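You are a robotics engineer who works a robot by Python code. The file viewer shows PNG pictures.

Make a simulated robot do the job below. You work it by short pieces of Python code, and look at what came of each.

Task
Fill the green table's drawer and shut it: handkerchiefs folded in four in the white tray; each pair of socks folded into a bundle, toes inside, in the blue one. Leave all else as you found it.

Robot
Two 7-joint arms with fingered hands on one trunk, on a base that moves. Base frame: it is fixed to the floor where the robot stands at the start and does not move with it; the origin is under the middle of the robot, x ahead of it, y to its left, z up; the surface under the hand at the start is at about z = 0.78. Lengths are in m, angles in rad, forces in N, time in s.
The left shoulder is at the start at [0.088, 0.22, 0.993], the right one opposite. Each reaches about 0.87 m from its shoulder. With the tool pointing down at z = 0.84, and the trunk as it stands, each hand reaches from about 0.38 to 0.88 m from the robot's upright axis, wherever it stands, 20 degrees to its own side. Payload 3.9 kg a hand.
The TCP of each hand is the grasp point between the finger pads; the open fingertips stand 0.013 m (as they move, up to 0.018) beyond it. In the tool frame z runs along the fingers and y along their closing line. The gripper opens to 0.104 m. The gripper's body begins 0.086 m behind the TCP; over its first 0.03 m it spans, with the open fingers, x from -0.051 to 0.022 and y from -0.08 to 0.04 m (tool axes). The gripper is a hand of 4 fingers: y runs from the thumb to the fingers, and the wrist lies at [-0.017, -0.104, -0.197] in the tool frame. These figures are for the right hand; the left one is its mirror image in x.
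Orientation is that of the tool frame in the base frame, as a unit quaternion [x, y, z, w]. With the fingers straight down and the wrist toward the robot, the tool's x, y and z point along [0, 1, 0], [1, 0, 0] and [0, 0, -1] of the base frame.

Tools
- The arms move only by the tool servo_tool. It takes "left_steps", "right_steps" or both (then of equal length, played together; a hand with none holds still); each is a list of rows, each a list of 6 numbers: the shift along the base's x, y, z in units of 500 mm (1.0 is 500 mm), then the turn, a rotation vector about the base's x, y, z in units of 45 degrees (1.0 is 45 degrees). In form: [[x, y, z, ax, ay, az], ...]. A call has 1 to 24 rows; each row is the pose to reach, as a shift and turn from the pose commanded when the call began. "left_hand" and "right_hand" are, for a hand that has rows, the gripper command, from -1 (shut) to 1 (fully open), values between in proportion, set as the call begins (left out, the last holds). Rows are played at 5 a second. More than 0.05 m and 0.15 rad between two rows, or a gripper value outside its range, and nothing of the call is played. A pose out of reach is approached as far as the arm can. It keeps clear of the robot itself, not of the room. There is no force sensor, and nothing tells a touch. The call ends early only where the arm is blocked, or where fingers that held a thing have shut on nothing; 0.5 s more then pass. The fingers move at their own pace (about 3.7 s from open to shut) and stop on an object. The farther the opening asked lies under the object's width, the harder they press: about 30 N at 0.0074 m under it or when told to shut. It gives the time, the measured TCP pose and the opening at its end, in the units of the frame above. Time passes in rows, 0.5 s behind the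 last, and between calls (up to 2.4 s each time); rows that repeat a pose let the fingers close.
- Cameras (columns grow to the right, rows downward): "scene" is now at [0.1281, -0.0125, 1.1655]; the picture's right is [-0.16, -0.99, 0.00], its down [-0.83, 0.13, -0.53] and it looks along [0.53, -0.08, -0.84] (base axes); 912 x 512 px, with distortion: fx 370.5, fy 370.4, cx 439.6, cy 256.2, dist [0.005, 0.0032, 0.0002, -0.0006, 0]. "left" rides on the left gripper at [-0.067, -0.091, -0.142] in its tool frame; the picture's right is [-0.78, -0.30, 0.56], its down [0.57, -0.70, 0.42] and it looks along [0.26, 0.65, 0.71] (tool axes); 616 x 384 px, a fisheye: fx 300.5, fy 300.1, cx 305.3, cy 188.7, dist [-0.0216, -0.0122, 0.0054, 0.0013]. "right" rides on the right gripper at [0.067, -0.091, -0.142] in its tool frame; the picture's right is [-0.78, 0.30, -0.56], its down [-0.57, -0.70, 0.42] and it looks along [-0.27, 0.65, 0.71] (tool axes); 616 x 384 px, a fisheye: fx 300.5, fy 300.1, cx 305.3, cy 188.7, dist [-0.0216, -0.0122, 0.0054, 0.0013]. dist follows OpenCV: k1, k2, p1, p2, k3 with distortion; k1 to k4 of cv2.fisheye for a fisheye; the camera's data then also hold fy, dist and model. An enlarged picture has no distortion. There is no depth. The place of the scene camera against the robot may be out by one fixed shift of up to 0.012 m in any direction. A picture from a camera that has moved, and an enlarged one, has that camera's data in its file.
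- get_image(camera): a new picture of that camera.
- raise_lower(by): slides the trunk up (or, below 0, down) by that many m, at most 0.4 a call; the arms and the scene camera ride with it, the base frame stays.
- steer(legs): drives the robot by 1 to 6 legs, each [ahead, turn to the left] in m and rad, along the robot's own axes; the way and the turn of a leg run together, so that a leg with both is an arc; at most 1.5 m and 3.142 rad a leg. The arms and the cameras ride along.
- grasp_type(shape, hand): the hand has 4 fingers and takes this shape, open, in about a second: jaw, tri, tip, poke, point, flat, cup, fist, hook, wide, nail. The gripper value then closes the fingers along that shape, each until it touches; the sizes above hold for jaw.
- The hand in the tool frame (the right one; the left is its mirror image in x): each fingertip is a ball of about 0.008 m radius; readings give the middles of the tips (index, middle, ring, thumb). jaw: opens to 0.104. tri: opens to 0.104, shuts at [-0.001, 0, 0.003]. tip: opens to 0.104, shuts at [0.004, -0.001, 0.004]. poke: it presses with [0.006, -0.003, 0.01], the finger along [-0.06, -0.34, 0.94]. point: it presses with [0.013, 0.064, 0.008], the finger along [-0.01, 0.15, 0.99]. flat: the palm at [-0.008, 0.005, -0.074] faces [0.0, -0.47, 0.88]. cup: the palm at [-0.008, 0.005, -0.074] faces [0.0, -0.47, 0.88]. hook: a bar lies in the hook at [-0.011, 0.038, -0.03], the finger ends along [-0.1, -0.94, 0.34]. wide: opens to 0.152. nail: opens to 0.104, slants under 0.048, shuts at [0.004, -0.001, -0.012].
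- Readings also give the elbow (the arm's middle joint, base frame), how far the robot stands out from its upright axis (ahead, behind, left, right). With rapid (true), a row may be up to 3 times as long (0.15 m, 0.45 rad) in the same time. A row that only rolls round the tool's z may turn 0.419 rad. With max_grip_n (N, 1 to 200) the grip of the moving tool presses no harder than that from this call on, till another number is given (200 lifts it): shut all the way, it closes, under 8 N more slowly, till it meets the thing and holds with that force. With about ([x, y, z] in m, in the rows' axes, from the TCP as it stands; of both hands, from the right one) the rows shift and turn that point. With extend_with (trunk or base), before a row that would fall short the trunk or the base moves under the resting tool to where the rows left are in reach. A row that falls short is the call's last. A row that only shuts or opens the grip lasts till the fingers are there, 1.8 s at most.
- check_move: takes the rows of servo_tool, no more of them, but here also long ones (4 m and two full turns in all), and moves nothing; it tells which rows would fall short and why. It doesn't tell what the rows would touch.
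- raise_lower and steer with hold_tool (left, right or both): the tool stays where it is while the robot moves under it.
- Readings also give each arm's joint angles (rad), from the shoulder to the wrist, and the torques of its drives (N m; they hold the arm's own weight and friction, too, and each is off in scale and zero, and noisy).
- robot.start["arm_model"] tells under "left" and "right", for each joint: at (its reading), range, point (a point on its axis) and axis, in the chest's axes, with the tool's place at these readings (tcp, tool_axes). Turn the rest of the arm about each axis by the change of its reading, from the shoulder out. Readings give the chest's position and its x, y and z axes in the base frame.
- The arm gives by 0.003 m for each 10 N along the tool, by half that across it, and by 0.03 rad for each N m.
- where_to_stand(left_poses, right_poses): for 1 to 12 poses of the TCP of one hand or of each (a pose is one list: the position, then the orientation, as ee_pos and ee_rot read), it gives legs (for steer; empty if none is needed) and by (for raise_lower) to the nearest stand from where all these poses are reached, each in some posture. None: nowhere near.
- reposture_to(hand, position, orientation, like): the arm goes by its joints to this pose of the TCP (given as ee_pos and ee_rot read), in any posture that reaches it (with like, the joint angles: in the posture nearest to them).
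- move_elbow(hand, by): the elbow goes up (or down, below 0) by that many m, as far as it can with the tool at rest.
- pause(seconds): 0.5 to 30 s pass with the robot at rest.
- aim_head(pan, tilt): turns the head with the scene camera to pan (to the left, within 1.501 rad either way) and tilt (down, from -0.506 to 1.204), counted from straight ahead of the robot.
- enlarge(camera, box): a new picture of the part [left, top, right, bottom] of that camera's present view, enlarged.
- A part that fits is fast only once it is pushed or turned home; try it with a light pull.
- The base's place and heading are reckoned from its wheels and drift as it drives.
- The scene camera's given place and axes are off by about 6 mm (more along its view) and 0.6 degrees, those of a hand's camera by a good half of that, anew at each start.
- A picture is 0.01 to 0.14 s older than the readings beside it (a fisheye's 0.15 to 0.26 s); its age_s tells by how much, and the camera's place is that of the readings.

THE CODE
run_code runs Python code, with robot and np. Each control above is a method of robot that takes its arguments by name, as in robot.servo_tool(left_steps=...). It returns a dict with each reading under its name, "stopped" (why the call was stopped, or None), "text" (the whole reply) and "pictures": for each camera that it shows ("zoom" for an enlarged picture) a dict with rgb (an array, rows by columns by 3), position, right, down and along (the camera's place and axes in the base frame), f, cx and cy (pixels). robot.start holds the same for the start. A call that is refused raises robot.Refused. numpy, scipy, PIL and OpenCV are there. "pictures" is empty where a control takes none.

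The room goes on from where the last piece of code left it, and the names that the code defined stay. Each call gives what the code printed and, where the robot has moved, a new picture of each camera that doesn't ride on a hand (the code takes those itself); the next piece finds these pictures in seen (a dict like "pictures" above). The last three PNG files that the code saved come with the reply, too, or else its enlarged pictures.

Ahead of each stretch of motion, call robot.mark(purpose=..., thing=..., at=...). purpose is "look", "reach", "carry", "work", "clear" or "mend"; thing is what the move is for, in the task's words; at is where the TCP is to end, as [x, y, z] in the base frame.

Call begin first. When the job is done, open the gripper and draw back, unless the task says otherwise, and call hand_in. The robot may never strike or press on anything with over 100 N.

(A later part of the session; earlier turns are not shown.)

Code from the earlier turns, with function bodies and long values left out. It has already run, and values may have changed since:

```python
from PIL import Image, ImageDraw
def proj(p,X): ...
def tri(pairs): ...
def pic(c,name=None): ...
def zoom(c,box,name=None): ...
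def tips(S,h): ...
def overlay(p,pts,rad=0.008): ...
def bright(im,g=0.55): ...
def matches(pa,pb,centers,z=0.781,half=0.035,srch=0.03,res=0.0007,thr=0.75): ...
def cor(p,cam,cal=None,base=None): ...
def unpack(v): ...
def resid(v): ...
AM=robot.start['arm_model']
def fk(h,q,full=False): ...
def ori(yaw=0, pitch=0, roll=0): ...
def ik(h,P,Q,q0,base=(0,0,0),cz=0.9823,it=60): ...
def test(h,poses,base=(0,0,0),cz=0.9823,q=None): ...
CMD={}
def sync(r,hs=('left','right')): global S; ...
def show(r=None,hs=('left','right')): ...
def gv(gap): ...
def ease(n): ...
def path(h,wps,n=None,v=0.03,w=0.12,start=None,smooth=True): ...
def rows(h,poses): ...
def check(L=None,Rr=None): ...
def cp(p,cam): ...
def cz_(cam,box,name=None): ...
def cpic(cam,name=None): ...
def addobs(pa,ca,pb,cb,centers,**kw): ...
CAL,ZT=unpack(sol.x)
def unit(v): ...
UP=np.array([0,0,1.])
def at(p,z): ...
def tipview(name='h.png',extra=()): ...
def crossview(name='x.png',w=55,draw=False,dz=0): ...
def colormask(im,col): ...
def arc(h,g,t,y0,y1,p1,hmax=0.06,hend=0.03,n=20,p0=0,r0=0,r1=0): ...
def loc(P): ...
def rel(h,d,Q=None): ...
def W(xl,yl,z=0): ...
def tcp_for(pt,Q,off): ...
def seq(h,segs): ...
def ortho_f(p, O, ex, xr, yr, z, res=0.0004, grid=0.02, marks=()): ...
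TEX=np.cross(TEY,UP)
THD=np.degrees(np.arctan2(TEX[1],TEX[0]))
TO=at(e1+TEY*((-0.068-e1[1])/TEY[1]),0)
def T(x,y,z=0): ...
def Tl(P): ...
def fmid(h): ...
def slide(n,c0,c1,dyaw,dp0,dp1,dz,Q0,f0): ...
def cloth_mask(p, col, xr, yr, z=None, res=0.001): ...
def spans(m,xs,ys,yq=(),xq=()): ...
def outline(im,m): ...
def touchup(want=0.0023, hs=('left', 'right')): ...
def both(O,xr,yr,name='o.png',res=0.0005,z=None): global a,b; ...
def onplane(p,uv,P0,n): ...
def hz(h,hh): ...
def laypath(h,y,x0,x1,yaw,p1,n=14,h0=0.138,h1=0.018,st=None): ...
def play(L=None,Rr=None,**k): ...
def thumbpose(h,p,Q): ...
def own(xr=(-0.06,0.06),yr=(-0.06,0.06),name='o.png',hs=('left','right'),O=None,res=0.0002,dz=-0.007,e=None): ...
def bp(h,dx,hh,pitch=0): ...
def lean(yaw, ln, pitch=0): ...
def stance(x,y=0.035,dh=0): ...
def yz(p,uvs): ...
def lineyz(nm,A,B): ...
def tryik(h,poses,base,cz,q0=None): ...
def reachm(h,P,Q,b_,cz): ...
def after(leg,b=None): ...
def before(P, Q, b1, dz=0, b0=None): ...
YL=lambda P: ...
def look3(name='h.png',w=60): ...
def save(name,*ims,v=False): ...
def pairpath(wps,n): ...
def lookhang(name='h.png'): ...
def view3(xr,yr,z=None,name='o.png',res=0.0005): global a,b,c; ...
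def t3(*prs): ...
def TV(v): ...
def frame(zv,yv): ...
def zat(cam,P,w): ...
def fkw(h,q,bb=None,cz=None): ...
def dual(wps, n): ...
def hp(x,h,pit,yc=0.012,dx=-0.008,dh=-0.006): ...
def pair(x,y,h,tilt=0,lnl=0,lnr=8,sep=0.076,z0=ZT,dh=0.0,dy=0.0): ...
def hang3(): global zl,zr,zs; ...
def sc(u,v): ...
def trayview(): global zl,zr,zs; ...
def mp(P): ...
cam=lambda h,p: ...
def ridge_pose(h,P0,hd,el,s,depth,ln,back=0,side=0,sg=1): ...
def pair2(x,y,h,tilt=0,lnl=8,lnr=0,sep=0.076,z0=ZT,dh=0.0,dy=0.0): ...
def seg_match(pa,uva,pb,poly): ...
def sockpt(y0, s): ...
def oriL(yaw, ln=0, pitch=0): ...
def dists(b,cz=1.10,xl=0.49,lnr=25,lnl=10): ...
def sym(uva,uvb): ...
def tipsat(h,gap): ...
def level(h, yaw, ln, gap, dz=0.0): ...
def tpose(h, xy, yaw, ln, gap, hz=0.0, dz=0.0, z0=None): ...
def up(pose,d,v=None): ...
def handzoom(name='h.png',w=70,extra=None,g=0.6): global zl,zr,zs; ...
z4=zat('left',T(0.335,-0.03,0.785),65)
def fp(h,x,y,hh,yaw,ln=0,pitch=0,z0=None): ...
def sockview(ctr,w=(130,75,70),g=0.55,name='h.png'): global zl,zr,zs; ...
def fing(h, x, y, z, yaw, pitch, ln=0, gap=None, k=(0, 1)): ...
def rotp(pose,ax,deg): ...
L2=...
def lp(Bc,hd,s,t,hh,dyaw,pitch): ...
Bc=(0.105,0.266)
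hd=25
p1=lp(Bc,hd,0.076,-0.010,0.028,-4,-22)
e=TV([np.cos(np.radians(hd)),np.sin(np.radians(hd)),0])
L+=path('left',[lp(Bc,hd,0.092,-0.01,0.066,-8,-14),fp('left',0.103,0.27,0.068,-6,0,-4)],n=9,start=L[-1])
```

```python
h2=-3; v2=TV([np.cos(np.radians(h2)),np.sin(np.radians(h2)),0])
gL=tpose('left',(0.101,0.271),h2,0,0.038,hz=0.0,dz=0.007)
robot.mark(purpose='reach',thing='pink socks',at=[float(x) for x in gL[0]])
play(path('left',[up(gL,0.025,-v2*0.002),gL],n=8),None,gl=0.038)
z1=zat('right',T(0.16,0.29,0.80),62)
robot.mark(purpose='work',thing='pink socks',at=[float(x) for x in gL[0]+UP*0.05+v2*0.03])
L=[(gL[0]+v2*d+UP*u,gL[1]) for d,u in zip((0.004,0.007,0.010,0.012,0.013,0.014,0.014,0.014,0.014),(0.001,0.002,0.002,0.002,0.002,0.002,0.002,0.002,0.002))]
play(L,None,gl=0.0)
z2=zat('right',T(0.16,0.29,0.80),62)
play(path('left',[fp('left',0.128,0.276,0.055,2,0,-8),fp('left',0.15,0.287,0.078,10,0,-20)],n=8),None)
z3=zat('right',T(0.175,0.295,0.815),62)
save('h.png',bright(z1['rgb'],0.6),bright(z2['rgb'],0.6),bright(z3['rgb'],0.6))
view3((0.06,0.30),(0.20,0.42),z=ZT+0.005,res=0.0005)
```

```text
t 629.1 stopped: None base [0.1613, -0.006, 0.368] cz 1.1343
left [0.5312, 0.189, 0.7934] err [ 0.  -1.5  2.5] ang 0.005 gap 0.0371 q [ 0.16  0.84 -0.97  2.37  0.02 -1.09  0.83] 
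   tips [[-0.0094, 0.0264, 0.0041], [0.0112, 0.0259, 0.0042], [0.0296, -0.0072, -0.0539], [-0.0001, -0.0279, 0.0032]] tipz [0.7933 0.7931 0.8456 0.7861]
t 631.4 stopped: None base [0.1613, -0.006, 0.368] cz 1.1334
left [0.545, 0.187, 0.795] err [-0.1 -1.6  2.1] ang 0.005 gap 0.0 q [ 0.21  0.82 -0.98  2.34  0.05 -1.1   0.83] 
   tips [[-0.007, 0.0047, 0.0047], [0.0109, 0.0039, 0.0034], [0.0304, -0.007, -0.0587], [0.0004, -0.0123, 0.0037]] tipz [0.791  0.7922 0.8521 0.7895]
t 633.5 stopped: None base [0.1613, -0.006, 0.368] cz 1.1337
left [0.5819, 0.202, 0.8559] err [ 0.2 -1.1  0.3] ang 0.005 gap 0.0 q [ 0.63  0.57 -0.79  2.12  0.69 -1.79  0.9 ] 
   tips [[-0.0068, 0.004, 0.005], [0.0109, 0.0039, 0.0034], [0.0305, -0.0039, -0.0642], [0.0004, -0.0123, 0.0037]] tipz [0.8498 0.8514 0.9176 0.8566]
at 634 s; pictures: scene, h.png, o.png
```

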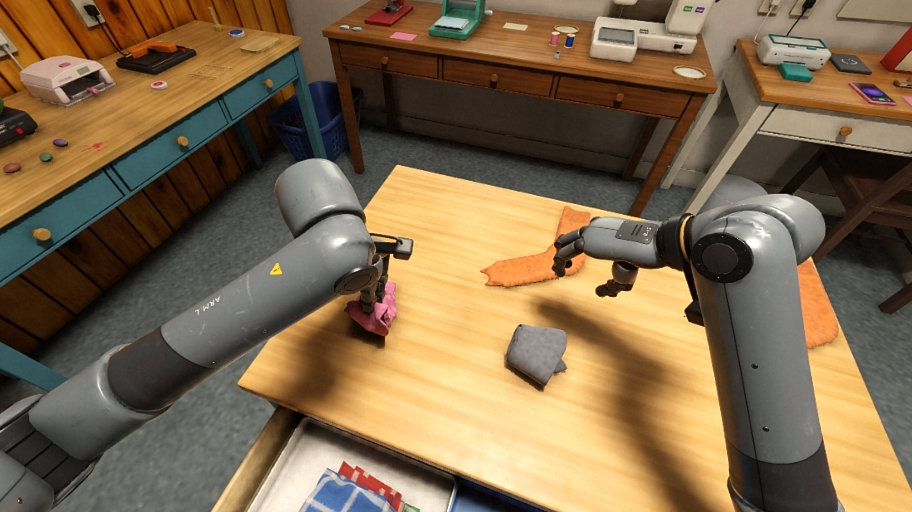

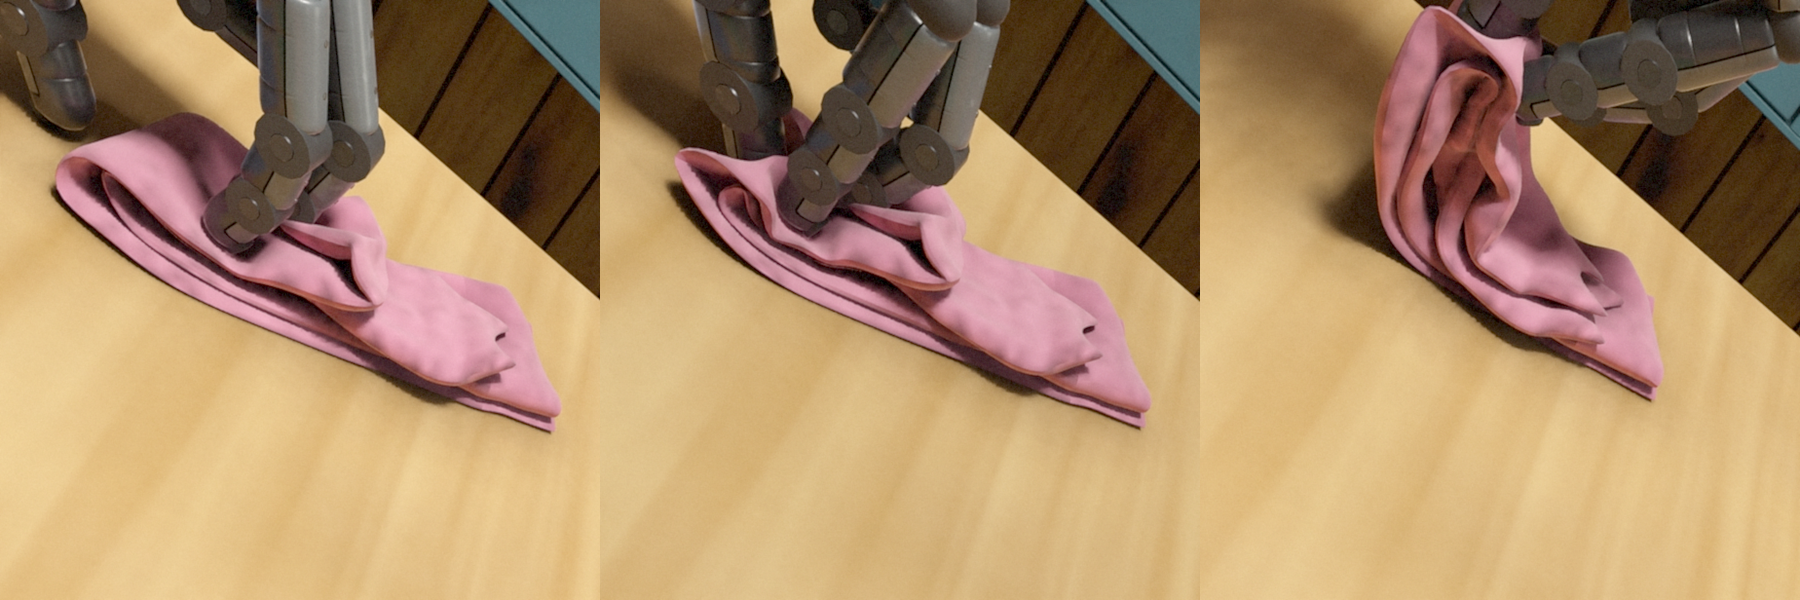

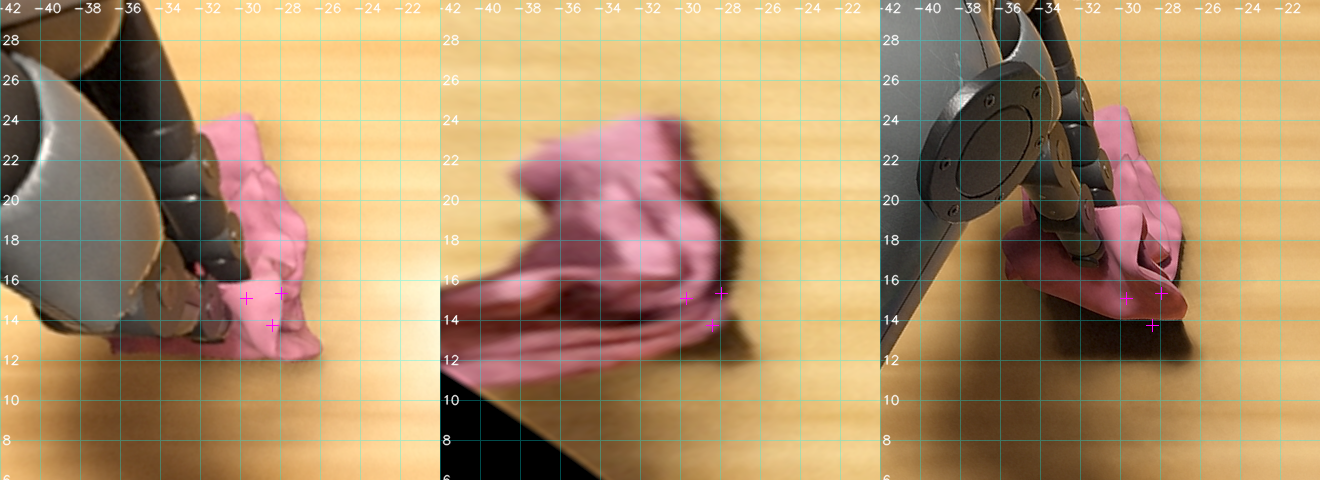

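```python
print(np.round(AM['left']['range'],2))
L=path('left',[fp('left',0.19,0.308,0.072,22,0,-33),fp('left',0.222,0.324,0.05,31,0,-43),fp('left',0.232,0.328,0.038,31,0,-45)],n=12)
check(L,None)
```

```text
[[-1.15  2.97]
 [-0.4   2.57]
 [-2.57  2.57]
 [ 0.03  2.51]
 [-2.86  2.86]
 [-2.01  2.01]
 [-3.    3.  ]]
every row is in reach
left fingertips at the last pose, as now bent (base frame): [[0.669, 0.23, 0.809], [0.662, 0.246, 0.81], [0.692, 0.282, 0.864], [0.656, 0.232, 0.821]]
at 634 s; pictures: scene
```

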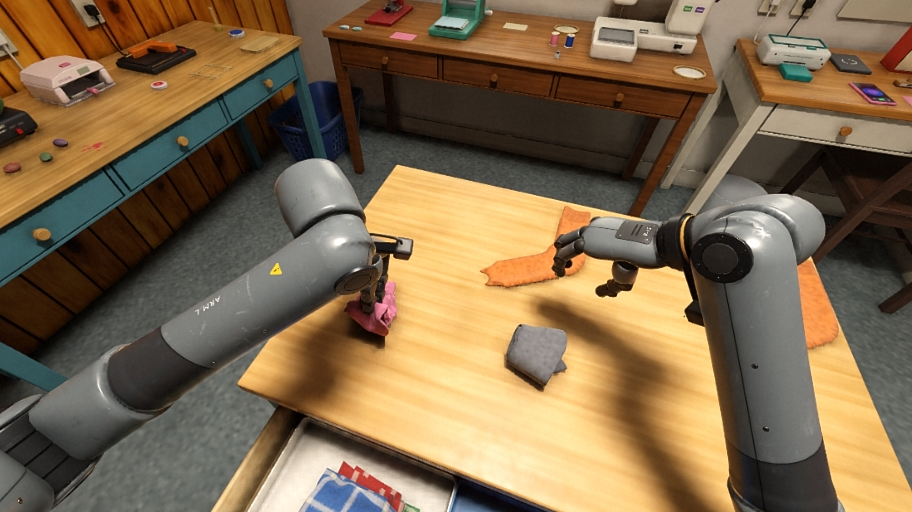

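```python
robot.mark(purpose='work',thing='pink socks',at=[float(x) for x in L[-1][0]])
play(L,None)
sockview(T(0.195,0.312,0.80),w=(100,48,45),g=0.6)
view3((0.08,0.30),(0.22,0.42),z=ZT+0.004,res=0.0005)
```

```text
t 636.6 stopped: None base [0.1613, -0.006, 0.368] cz 1.1338
left [0.6667, 0.2362, 0.8154] err [-0.  -1.3 -0.2] ang 0.004 gap 0.0 q [ 0.99  0.42 -0.86  1.32  1.13 -1.76  1.  ] 
   tips [[-0.0066, 0.0045, 0.0041], [0.0107, 0.0032, 0.0037], [0.0305, -0.0039, -0.0642], [0.0014, -0.012, 0.0037]] tipz [0.8093 0.8105 0.8637 0.8212]
at 638 s; pictures: scene, h.png, o.png
```

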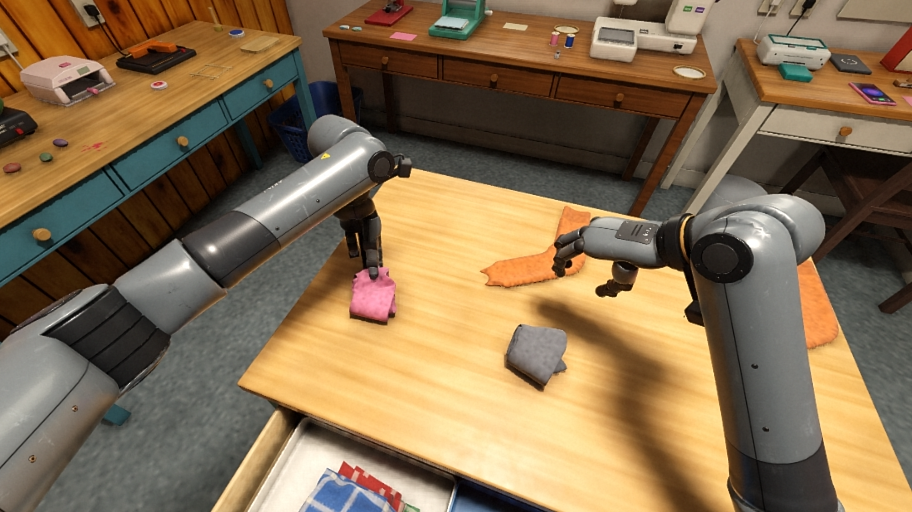

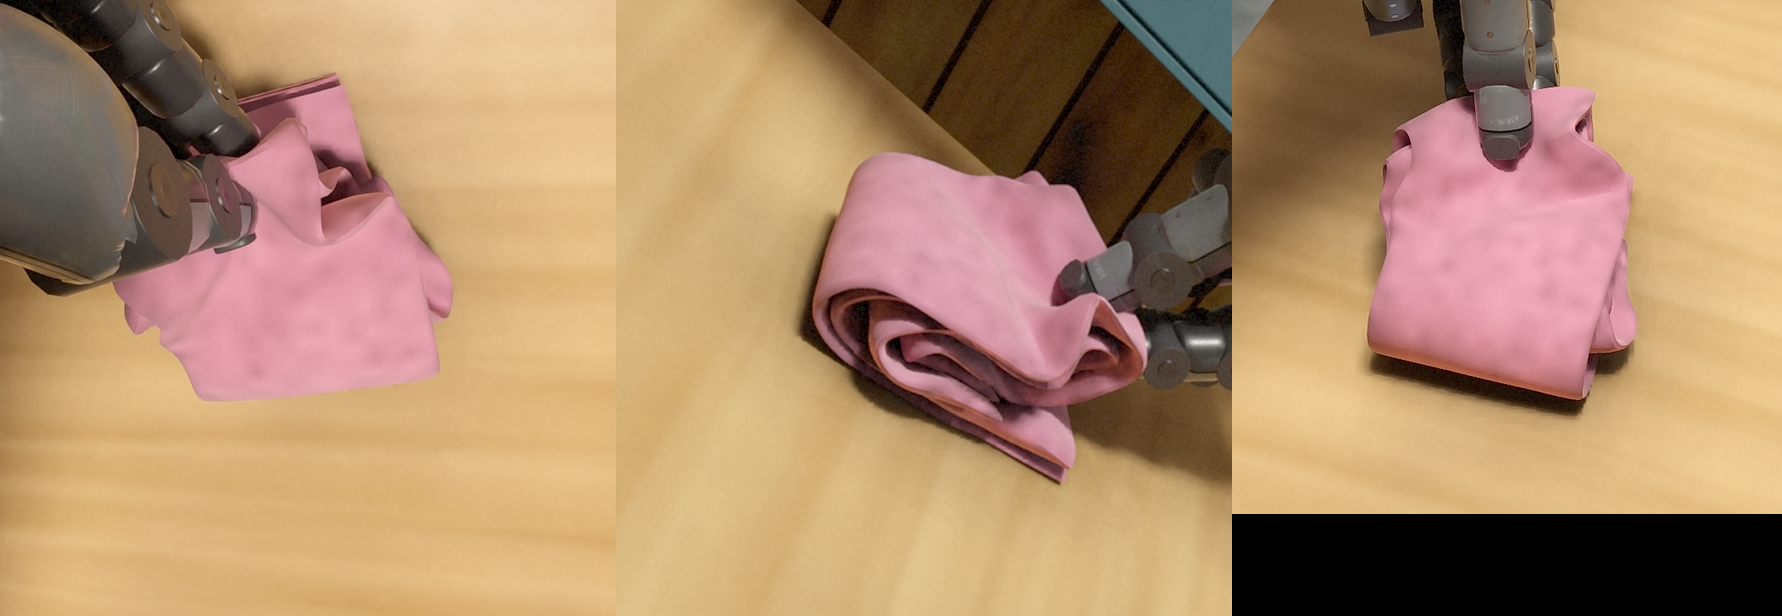

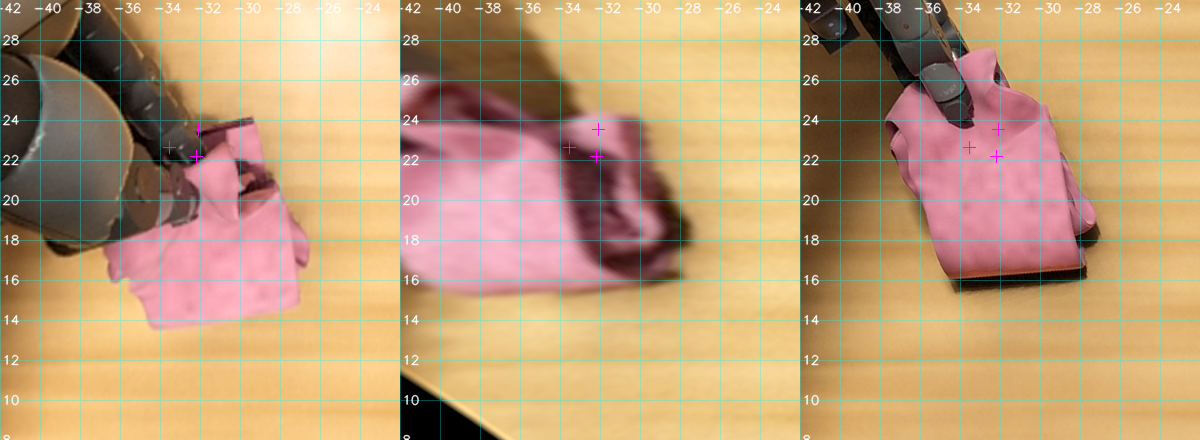

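```python
p1=fp('left',0.238,0.320,0.033,27,0,-46)
play(path('left',[p1],n=3),None,quiet=True)
fw=TV([np.cos(np.radians(20)),np.sin(np.radians(20)),0])
robot.mark(purpose='clear',thing='pink socks',at=[float(x) for x in T(0.2,0.36,ZT+0.10)])
L=[(p1[0]+fw*d+UP*u,p1[1]) for d,u in ((0.001,0.001),(0.003,0.003),(0.007,0.005),(0.013,0.007),(0.02,0.011),(0.025,0.018))]
L+=path('left',[fp('left',0.264,0.335,0.075,20,0,-38),fp('left',0.225,0.335,0.095,-20,0,-12)],n=10,start=L[-1])
play(L,None,gl=0.03)
sockview(T(0.20,0.312,0.795),w=(80,45,40),g=0.6)
view3((0.08,0.30),(0.22,0.42),z=ZT+0.015,res=0.0005)
```

```text
t 643.0 stopped: None base [0.1613, -0.006, 0.368] cz 1.1342
left [0.66, 0.2436, 0.873] err [-0.3 -1.4  0.4] ang 0.003 gap 0.0311 q [ 0.84  0.73 -0.82  1.9   1.01 -1.4   0.31] 
   tips [[-0.009, 0.0226, 0.0038], [0.0105, 0.0227, 0.0038], [0.0303, -0.0071, -0.0542], [0.0007, -0.0238, 0.0032]] tipz [0.8645 0.8645 0.9275 0.8749]
at 643 s; pictures: scene, h.png, o.png
```

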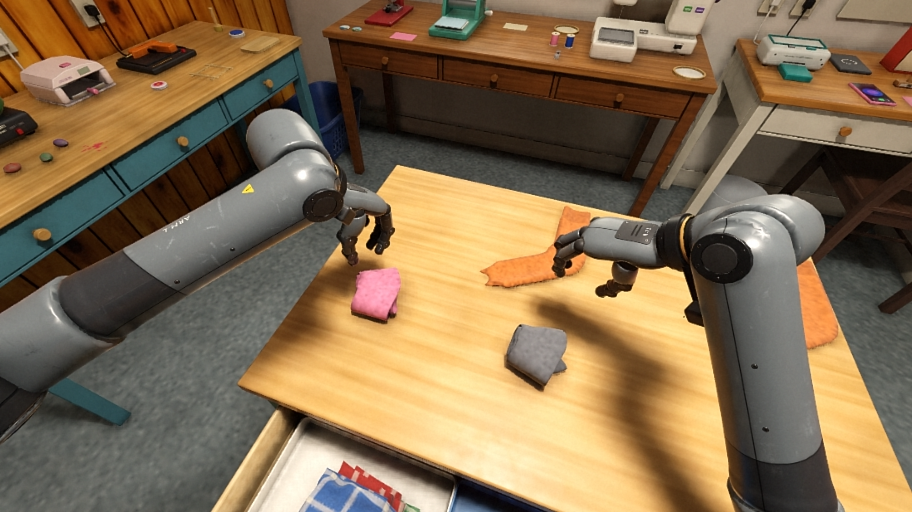

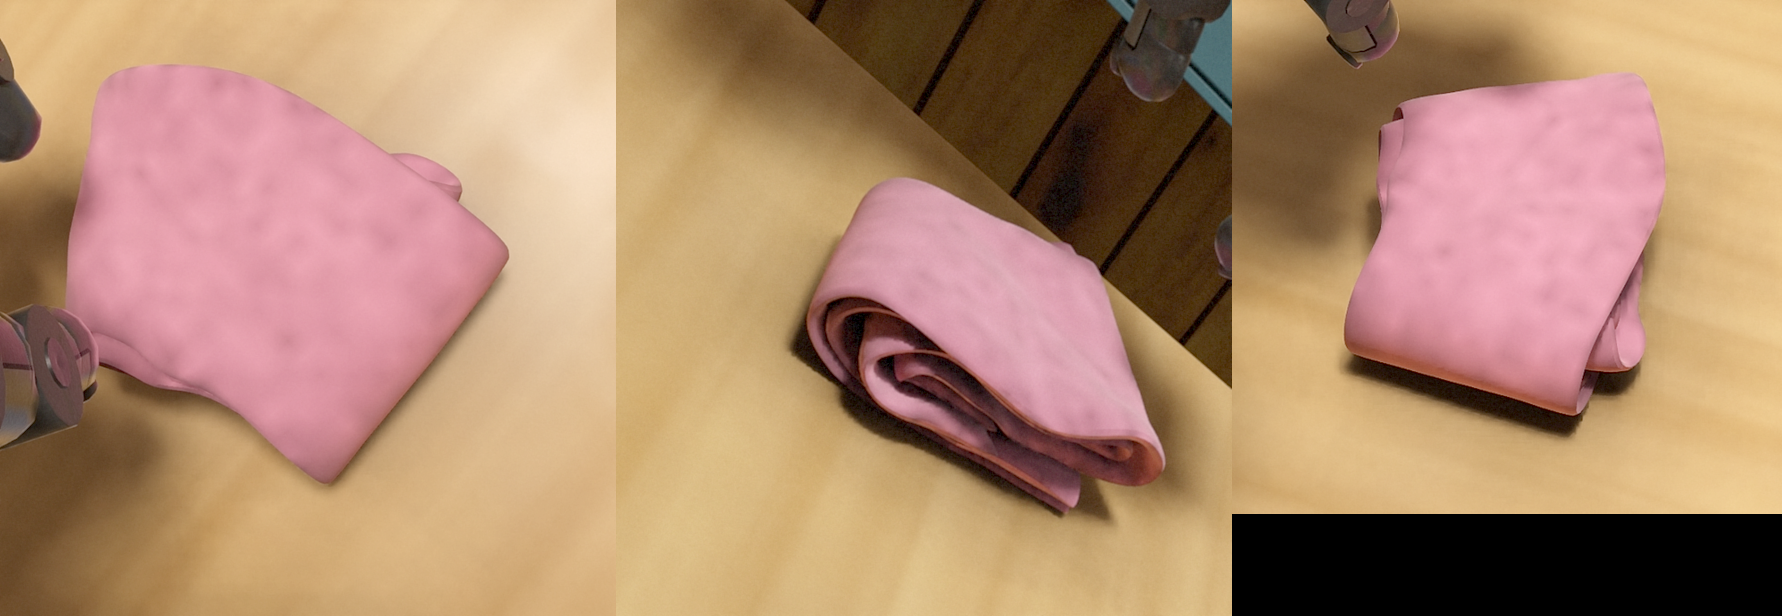

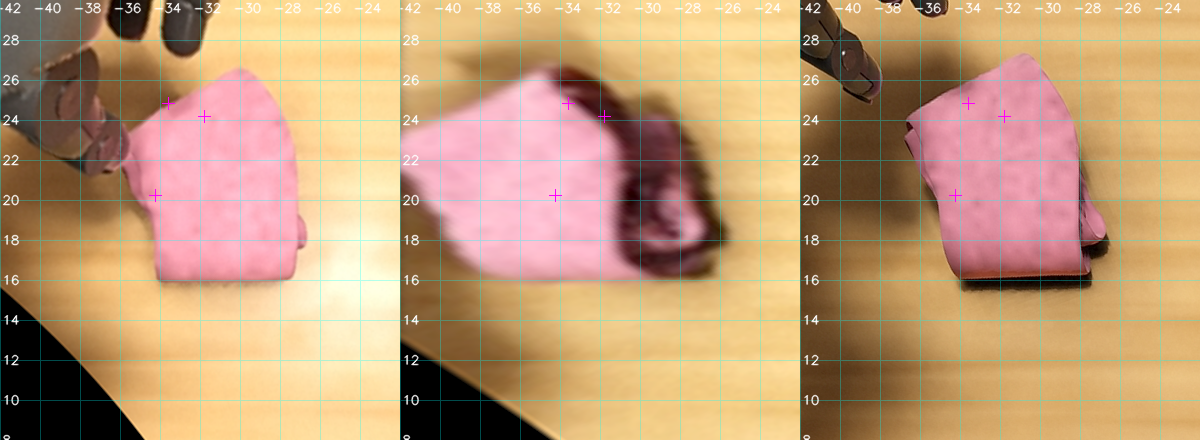

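```python
def jawpose(h,xy,yaw,ln,hz,z0=ZT):
    sx=1 if h=='right' else -1
    tp=np.array([[sx*0.012,0.059,0.003],[-sx*0.011,0.06,0.004],[-sx*0.035,0.06,0.0],[0,-0.06,0.001]])
    Q=oriL(yaw,ln,0); zs_=Q.apply(tp)[:,2]
    return (T(xy[0],xy[1],z0+0.008+hz-zs_.min())-CAL[h][6:9],Q)
bL=jawpose('left',(0.195,0.310),-84,-4,0.001); bR=jawpose('right',(0.173,0.031),82,4,0.004)
robot.mark(purpose='reach',thing='sock bundles',at=[float(x) for x in bR[0]])
r=robot.grasp_type(shape='jaw',hand='left'); r=robot.grasp_type(shape='jaw',hand='right'); S=r
L=path('left',[up(bL,0.085,TEX*0.005),up(bL,0.055)],n=12); Rr=path('right',[up(bR,0.095,TEX*0.02),up(bR,0.055)],n=12)
check(L+[bL],Rr+[bR])
play(L,Rr,gl=0.104,gr=0.104)
mk=np.r_[tips(S,'left')+CAL['left'][6:9],tips(S,'right')+CAL['right'][6:9]]
sc_=cpic('scene')
save('o.png',ortho_f(cpic('left'),TO,TEX,(0.11,0.29),(-0.40,-0.22),ZT+0.012,res=0.0004,marks=mk),ortho_f(zat('scene',T(0.2,0.31,ZT),50),TO,TEX,(0.11,0.29),(-0.40,-0.22),ZT+0.012,res=0.0004,marks=mk),ortho_f(cpic('right'),TO,TEX,(0.09,0.27),(-0.12,0.06),ZT+0.012,res=0.0004,marks=mk),ortho_f(zat('scene',T(0.18,0.03,ZT),55),TO,TEX,(0.09,0.27),(-0.12,0.06),ZT+0.012,res=0.0004,marks=mk))
```

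```text
every row is in reach
left fingertips at the last pose, as now bent (base frame): [[0.618, 0.166, 0.787], [0.641, 0.161, 0.785], [0.665, 0.162, 0.786], [0.627, 0.281, 0.789]]
right fingertips at the last pose, as now bent (base frame): [[0.585, 0.009, 0.793], [0.608, 0.006, 0.79], [0.629, -0.009, 0.789], [0.572, -0.109, 0.794]]
t 647.7 stopped: None base [0.1613, -0.006, 0.368] cz 1.1335
left [0.6286, 0.221, 0.8448] err [ 0.2 -1.5  0.1] ang 0.004 gap 0.1028 q [ 0.85  0.65 -0.73  1.66  1.64 -1.5  -0.95] 
   tips [[-0.0119, 0.0545, 0.0043], [0.0107, 0.0607, 0.004], [0.0353, 0.0595, 0.0011], [-0.0002, -0.0594, 0.0011]] tipz [0.8414 0.8402 0.8414 0.8436]
right [0.5846, -0.0505, 0.8492] err [-0.5 -1.4 -0.5] ang 0.005 gap 0.1017 q [-0.17  0.36  0.02  2.51  0.92 -1.75 -0.44] 
   tips [[0.0121, 0.0588, 0.0035], [-0.0115, 0.0598, 0.0038], [-0.0354, 0.0594, 0.0008], [0.0003, -0.0597, 0.0013]] tipz [0.8468 0.8449 0.8462 0.8477]
at 648 s; pictures: scene, o.png
```

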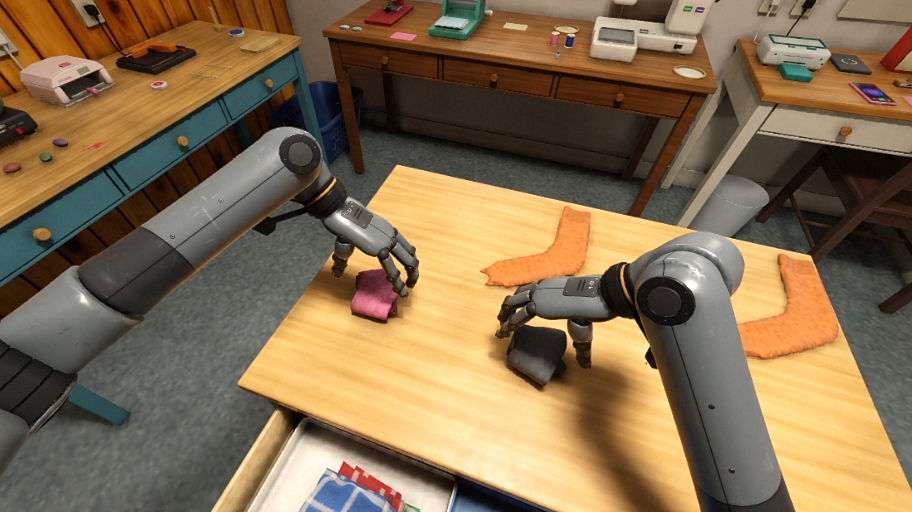

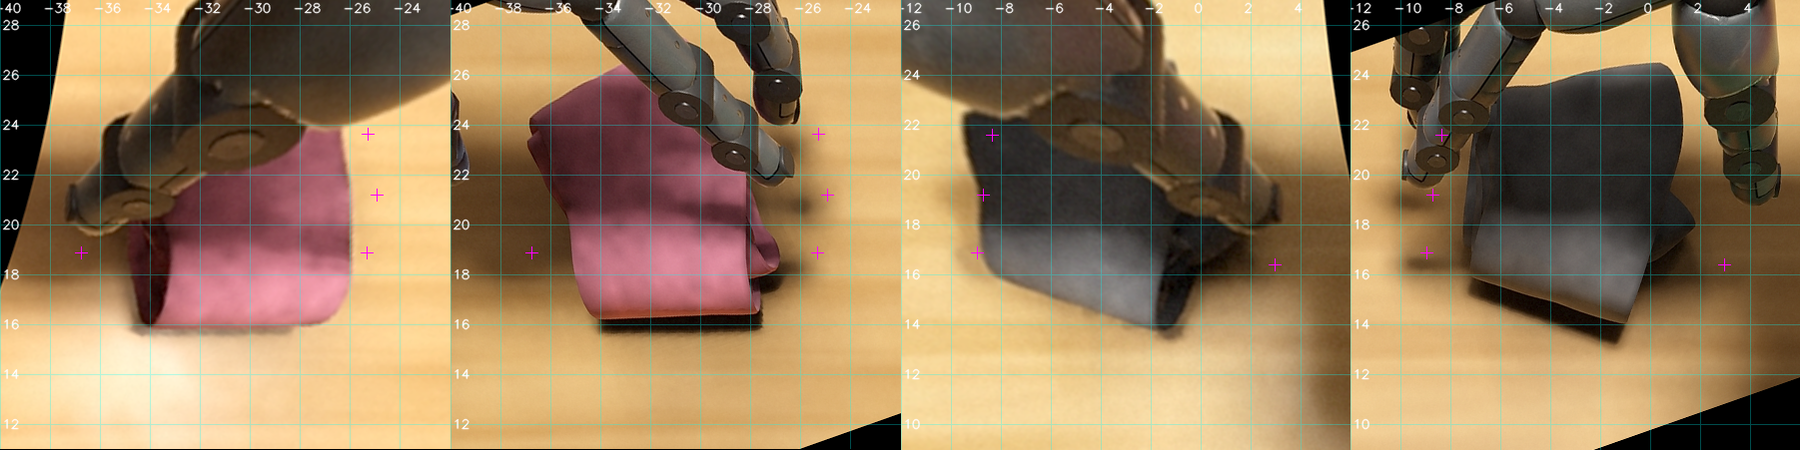

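```python
bL=(bL[0]-TEX*0.003,bL[1]); bR=(bR[0]+TEX*0.004,bR[1])
play(path('left',[bL],n=6),path('right',[bR],n=6))
robot.mark(purpose='work',thing='sock bundles',at=[float(x) for x in bR[0]])
play([bL],[bR],gl=0.048,gr=0.048,max_grip_n=8)
def two(name='h.png',w=90,ws=38):
    global z1,z2,z3,z4
    z1=zat('left',np.array(S['left_ee_pos']),w); z2=zat('scene',np.array(S['left_ee_pos']),ws); z3=zat('right',np.array(S['right_ee_pos']),w); z4=zat('scene',np.array(S['right_ee_pos']),ws)
    f=lambda a,b: np.hstack([bright(a['rgb'],0.55)[51:565],bright(b['rgb'],0.55)[:,150:760]])
    Image.fromarray(np.vstack([f(z1,z2),f(z3,z4)])).save(name)
two()
```

```text
t 649.4 stopped: None base [0.1613, -0.006, 0.368] cz 1.1336
left [0.6257, 0.2217, 0.7902] err [ 0.3 -1.   0.5] ang 0.004 gap 0.1028 q [ 0.79  0.62 -0.78  1.59  1.58 -1.44 -1.03] 
   tips [[-0.0119, 0.0545, 0.0043], [0.0107, 0.0607, 0.004], [0.0353, 0.0595, 0.0011], [-0.0002, -0.0594, 0.0011]] tipz [0.7867 0.7855 0.7867 0.7892]
right [0.5885, -0.0508, 0.7966] err [-0.6 -1.3  1.9] ang 0.015 gap 0.1017 q [-0.25  0.35 -0.03  2.41  0.86 -1.61 -0.56] 
   tips [[0.0121, 0.0588, 0.0035], [-0.0115, 0.0598, 0.0038], [-0.0354, 0.0594, 0.0008], [0.0003, -0.0597, 0.0013]] tipz [0.7948 0.7929 0.7944 0.7944]
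t 651.3 stopped: None base [0.1613, -0.006, 0.368] cz 1.1335
left [0.6259, 0.2213, 0.7906] err [ 0.5 -1.4  0.9] ang 0.004 gap 0.038 q [ 0.79  0.62 -0.78  1.59  1.58 -1.44 -1.03] 
   tips [[-0.009, 0.0245, 0.0042], [0.011, 0.0282, 0.0034], [0.0315, 0.0235, 0.0011], [-0.0002, -0.0257, 0.002]] tipz [0.787  0.7865 0.7874 0.7886]
right [0.5887, -0.0494, 0.7968] err [-0.4  0.1  2.1] ang 0.012 gap 0.0416 q [-0.25  0.35 -0.04  2.41  0.86 -1.61 -0.56] 
   tips [[0.0089, 0.0213, 0.0034], [-0.0113, 0.0338, 0.0026], [-0.0304, 0.0233, -0.0003], [0.001, -0.0273, 0.0024]] tipz [0.7942 0.7938 0.7954 0.7942]
at 652 s; pictures: scene, h.png
```

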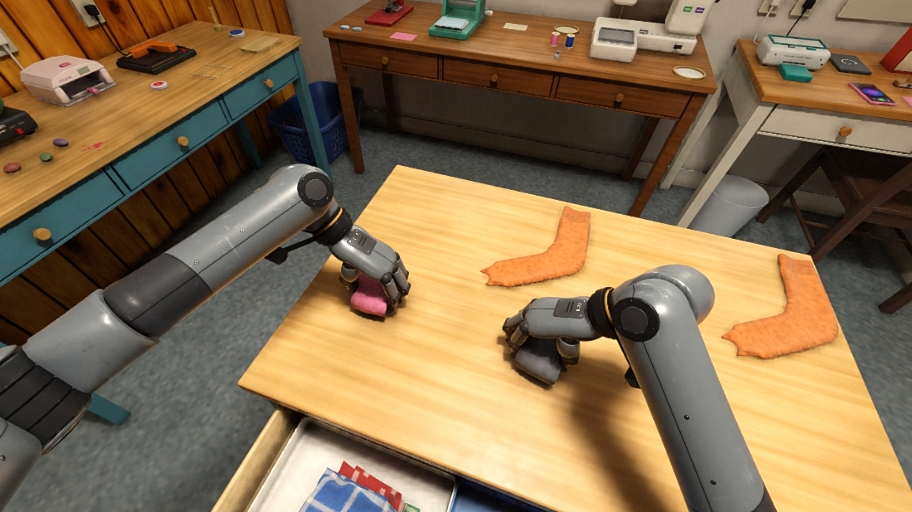

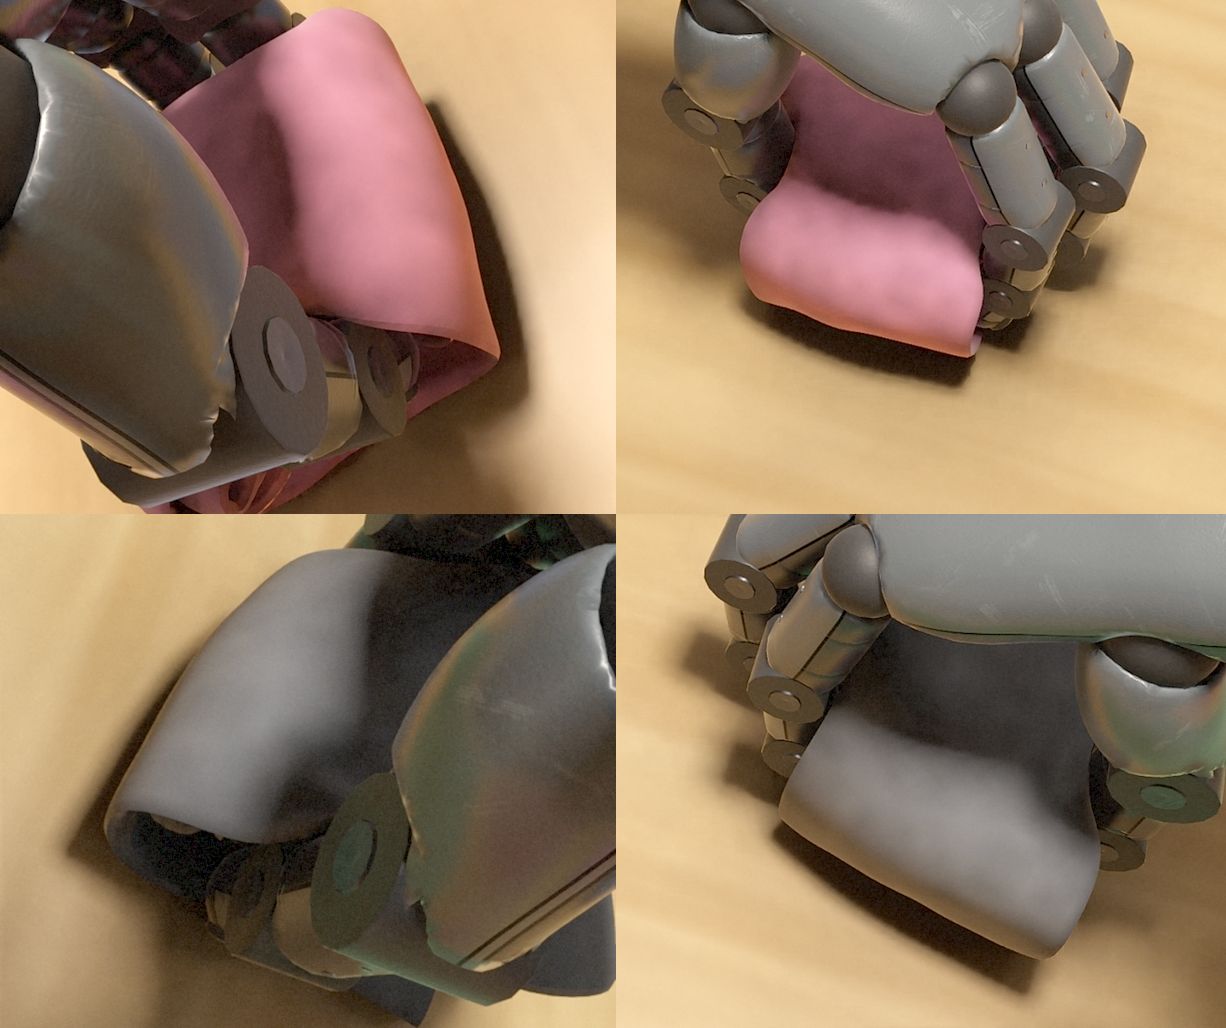

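```python
robot.mark(purpose='carry',thing='sock bundles',at=[float(x) for x in bR[0]+UP*0.03])
play(path('left',[up(bL,0.03)],n=5),path('right',[up(bR,0.03)],n=5))
two(w=110,ws=45)
zl=zat('left',np.array(S['right_ee_pos'])-[0,0,0.01],45); zr=zat('right',np.array(S['left_ee_pos'])-[0,0,0.01],45)
save('x.png',bright(zl['rgb'],0.55),bright(zr['rgb'],0.55))
```

```text
t 654.0 stopped: None base [0.1613, -0.006, 0.368] cz 1.1336
left [0.626, 0.2215, 0.8202] err [ 0.6 -1.2  0.5] ang 0.004 gap 0.0369 q [ 0.81  0.64 -0.75  1.64  1.6  -1.48 -0.98] 
   tips [[-0.0096, 0.0246, 0.0044], [0.0113, 0.0246, 0.0026], [0.0306, 0.0193, 0.0003], [0.0, -0.0267, 0.002]] tipz [0.8164 0.8168 0.8179 0.8182]
right [0.5895, -0.0508, 0.8245] err [ 0.4 -1.3 -0.2] ang 0.002 gap 0.0302 q [-0.2   0.36 -0.    2.46  0.89 -1.69 -0.5 ] 
   tips [[0.0077, 0.0176, 0.0044], [-0.0109, 0.0265, 0.0041], [-0.0316, 0.0165, 0.0005], [0.0001, -0.0271, 0.0031]] tipz [0.8207 0.8197 0.8218 0.8214]
at 654 s; pictures: scene, h.png, x.png
```

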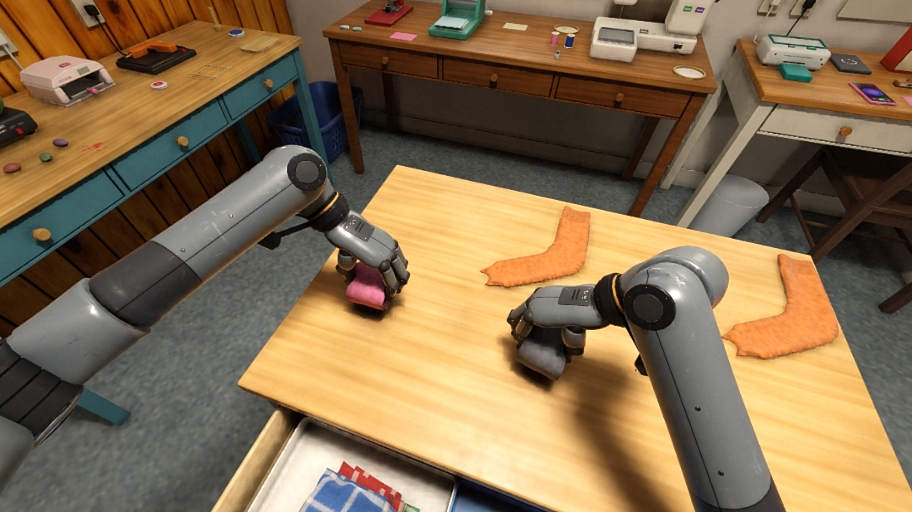

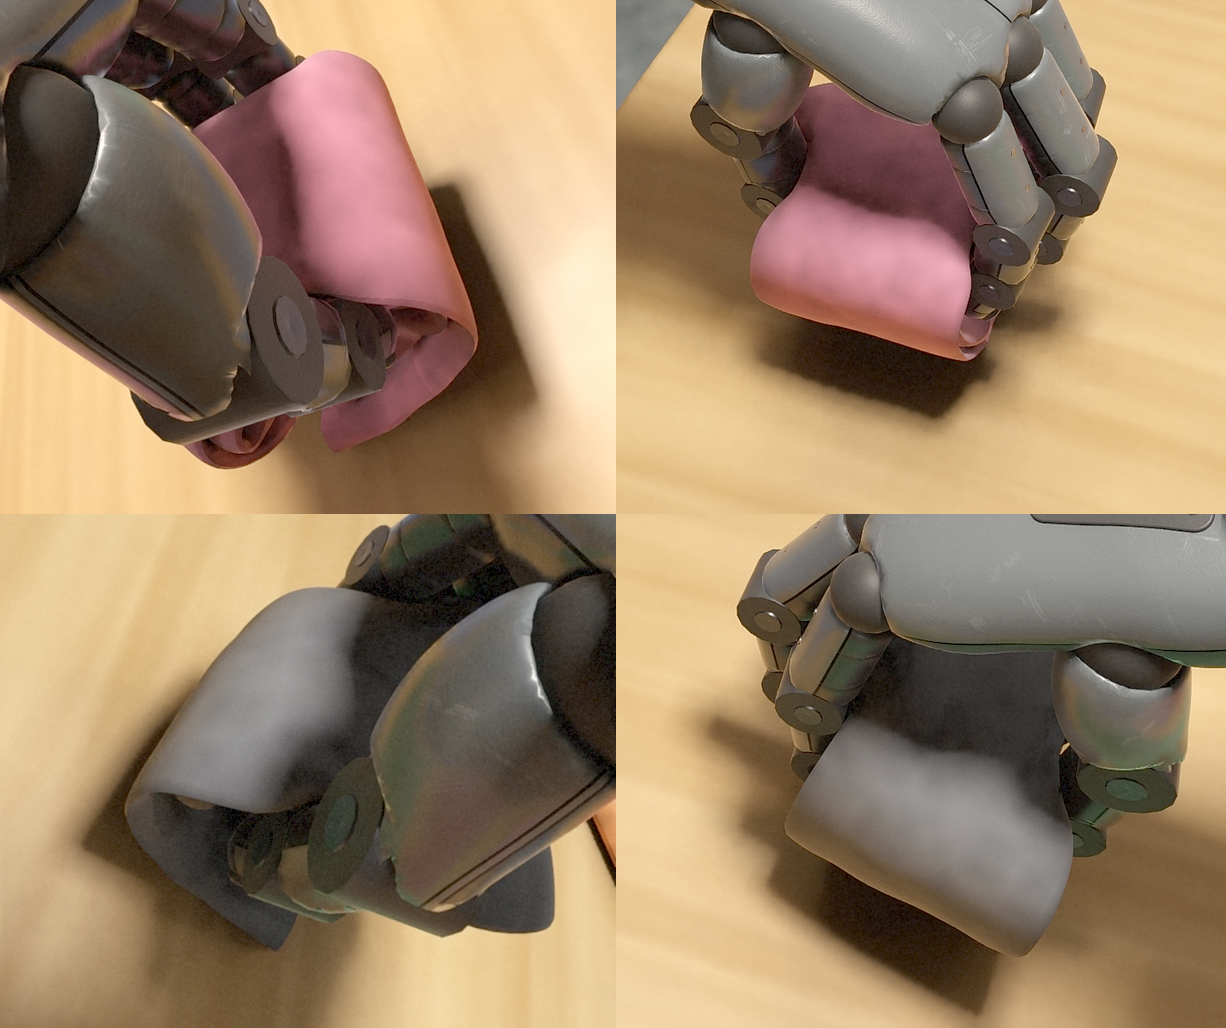

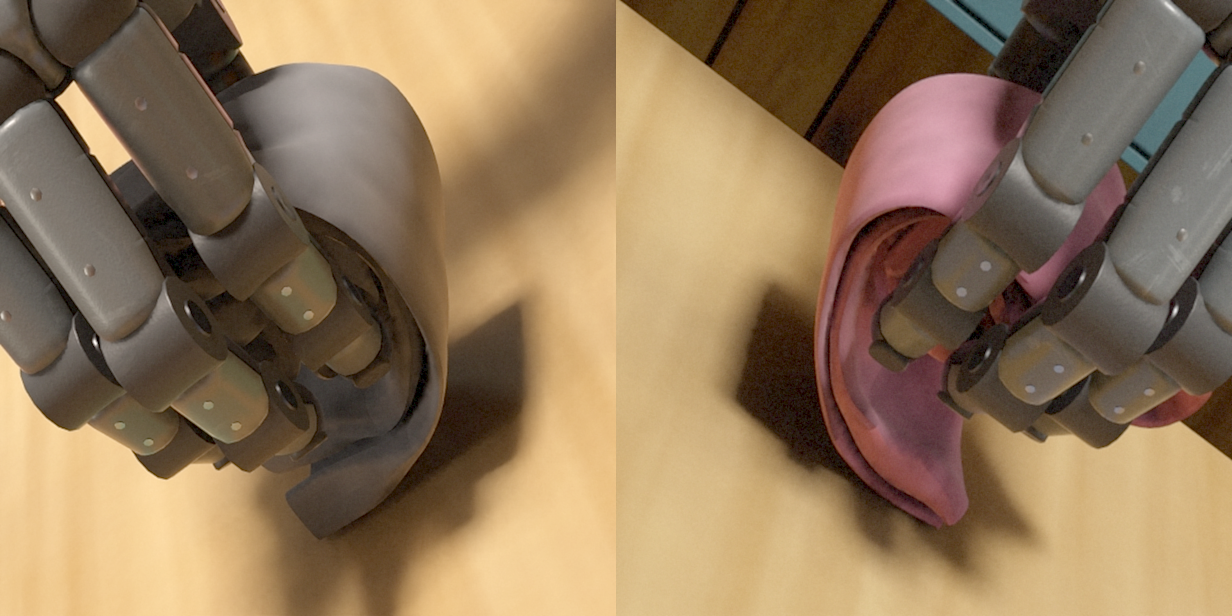

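```python
legs=[[-0.213,0.0],[0.0,np.radians(-28)]]
b1=after(legs[1],after(legs[0])); print(Tl(np.r_[b1[:2],0]),np.degrees(b1[2])-THD)
robot.mark(purpose='carry',thing='sock bundles',at=[float(x) for x in T(-0.08,-0.26,0.88)])
play(path('left',[up(bL,0.10,-TEX*0.02)],n=6),path('right',[up(bR,0.10,TEX*0.02)],n=6),quiet=True)
r=robot.steer(legs=[[float(a),float(b)] for a,b in legs]); sync(r)
r=robot.aim_head(pan=0.0,tilt=1.08); S=r; show()
b=S['robot x, y, heading']; print(Tl(np.r_[b[:2],0]),np.degrees(b[2])-THD,Tl(CMD['left'][0]),Tl(CMD['right'][0]))
two(w=120,ws=60)
zl=zat('left',np.array(S['right_ee_pos'])-[0,0,0.02],50); zr=zat('right',np.array(S['left_ee_pos'])-[0,0,0.02],50)
save('x.png',bright(zl['rgb'],0.55),bright(zr['rgb'],0.55))
```

```text
[-0.4445 -0.0498] -2.391885154503413
t 670.9 stopped: None base [-0.0367, -0.0795, -0.121] cz 1.1333
left [0.4655, -0.0926, 0.89] err [0.  0.5 0. ] ang 0.002 gap 0.0369 q [ 0.85  0.74 -0.67  1.8   1.7  -1.54 -0.85] 
   tips [[-0.0096, 0.0246, 0.0044], [0.0113, 0.0246, 0.0026], [0.0306, 0.0193, 0.0003], [0.0, -0.0267, 0.002]] tipz [0.8863 0.8867 0.8877 0.888 ]
right [0.3372, -0.3365, 0.8943] err [0.  0.7 0.2] ang 0.000 gap 0.0241 q [-0.04  0.55  0.1   2.48  1.13 -1.74 -0.29] 
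   tips [[0.0078, 0.0131, 0.0043], [-0.0108, 0.0218, 0.0035], [-0.0302, 0.0121, -0.0001], [-0.0001, -0.0229, 0.0022]] tipz [0.8906 0.8901 0.8923 0.892 ]
[-0.444  -0.0467] -2.409521336400667 [ 0.0577 -0.0206] [-0.051  -0.2741]
at 671 s; pictures: scene, h.png, x.png
```

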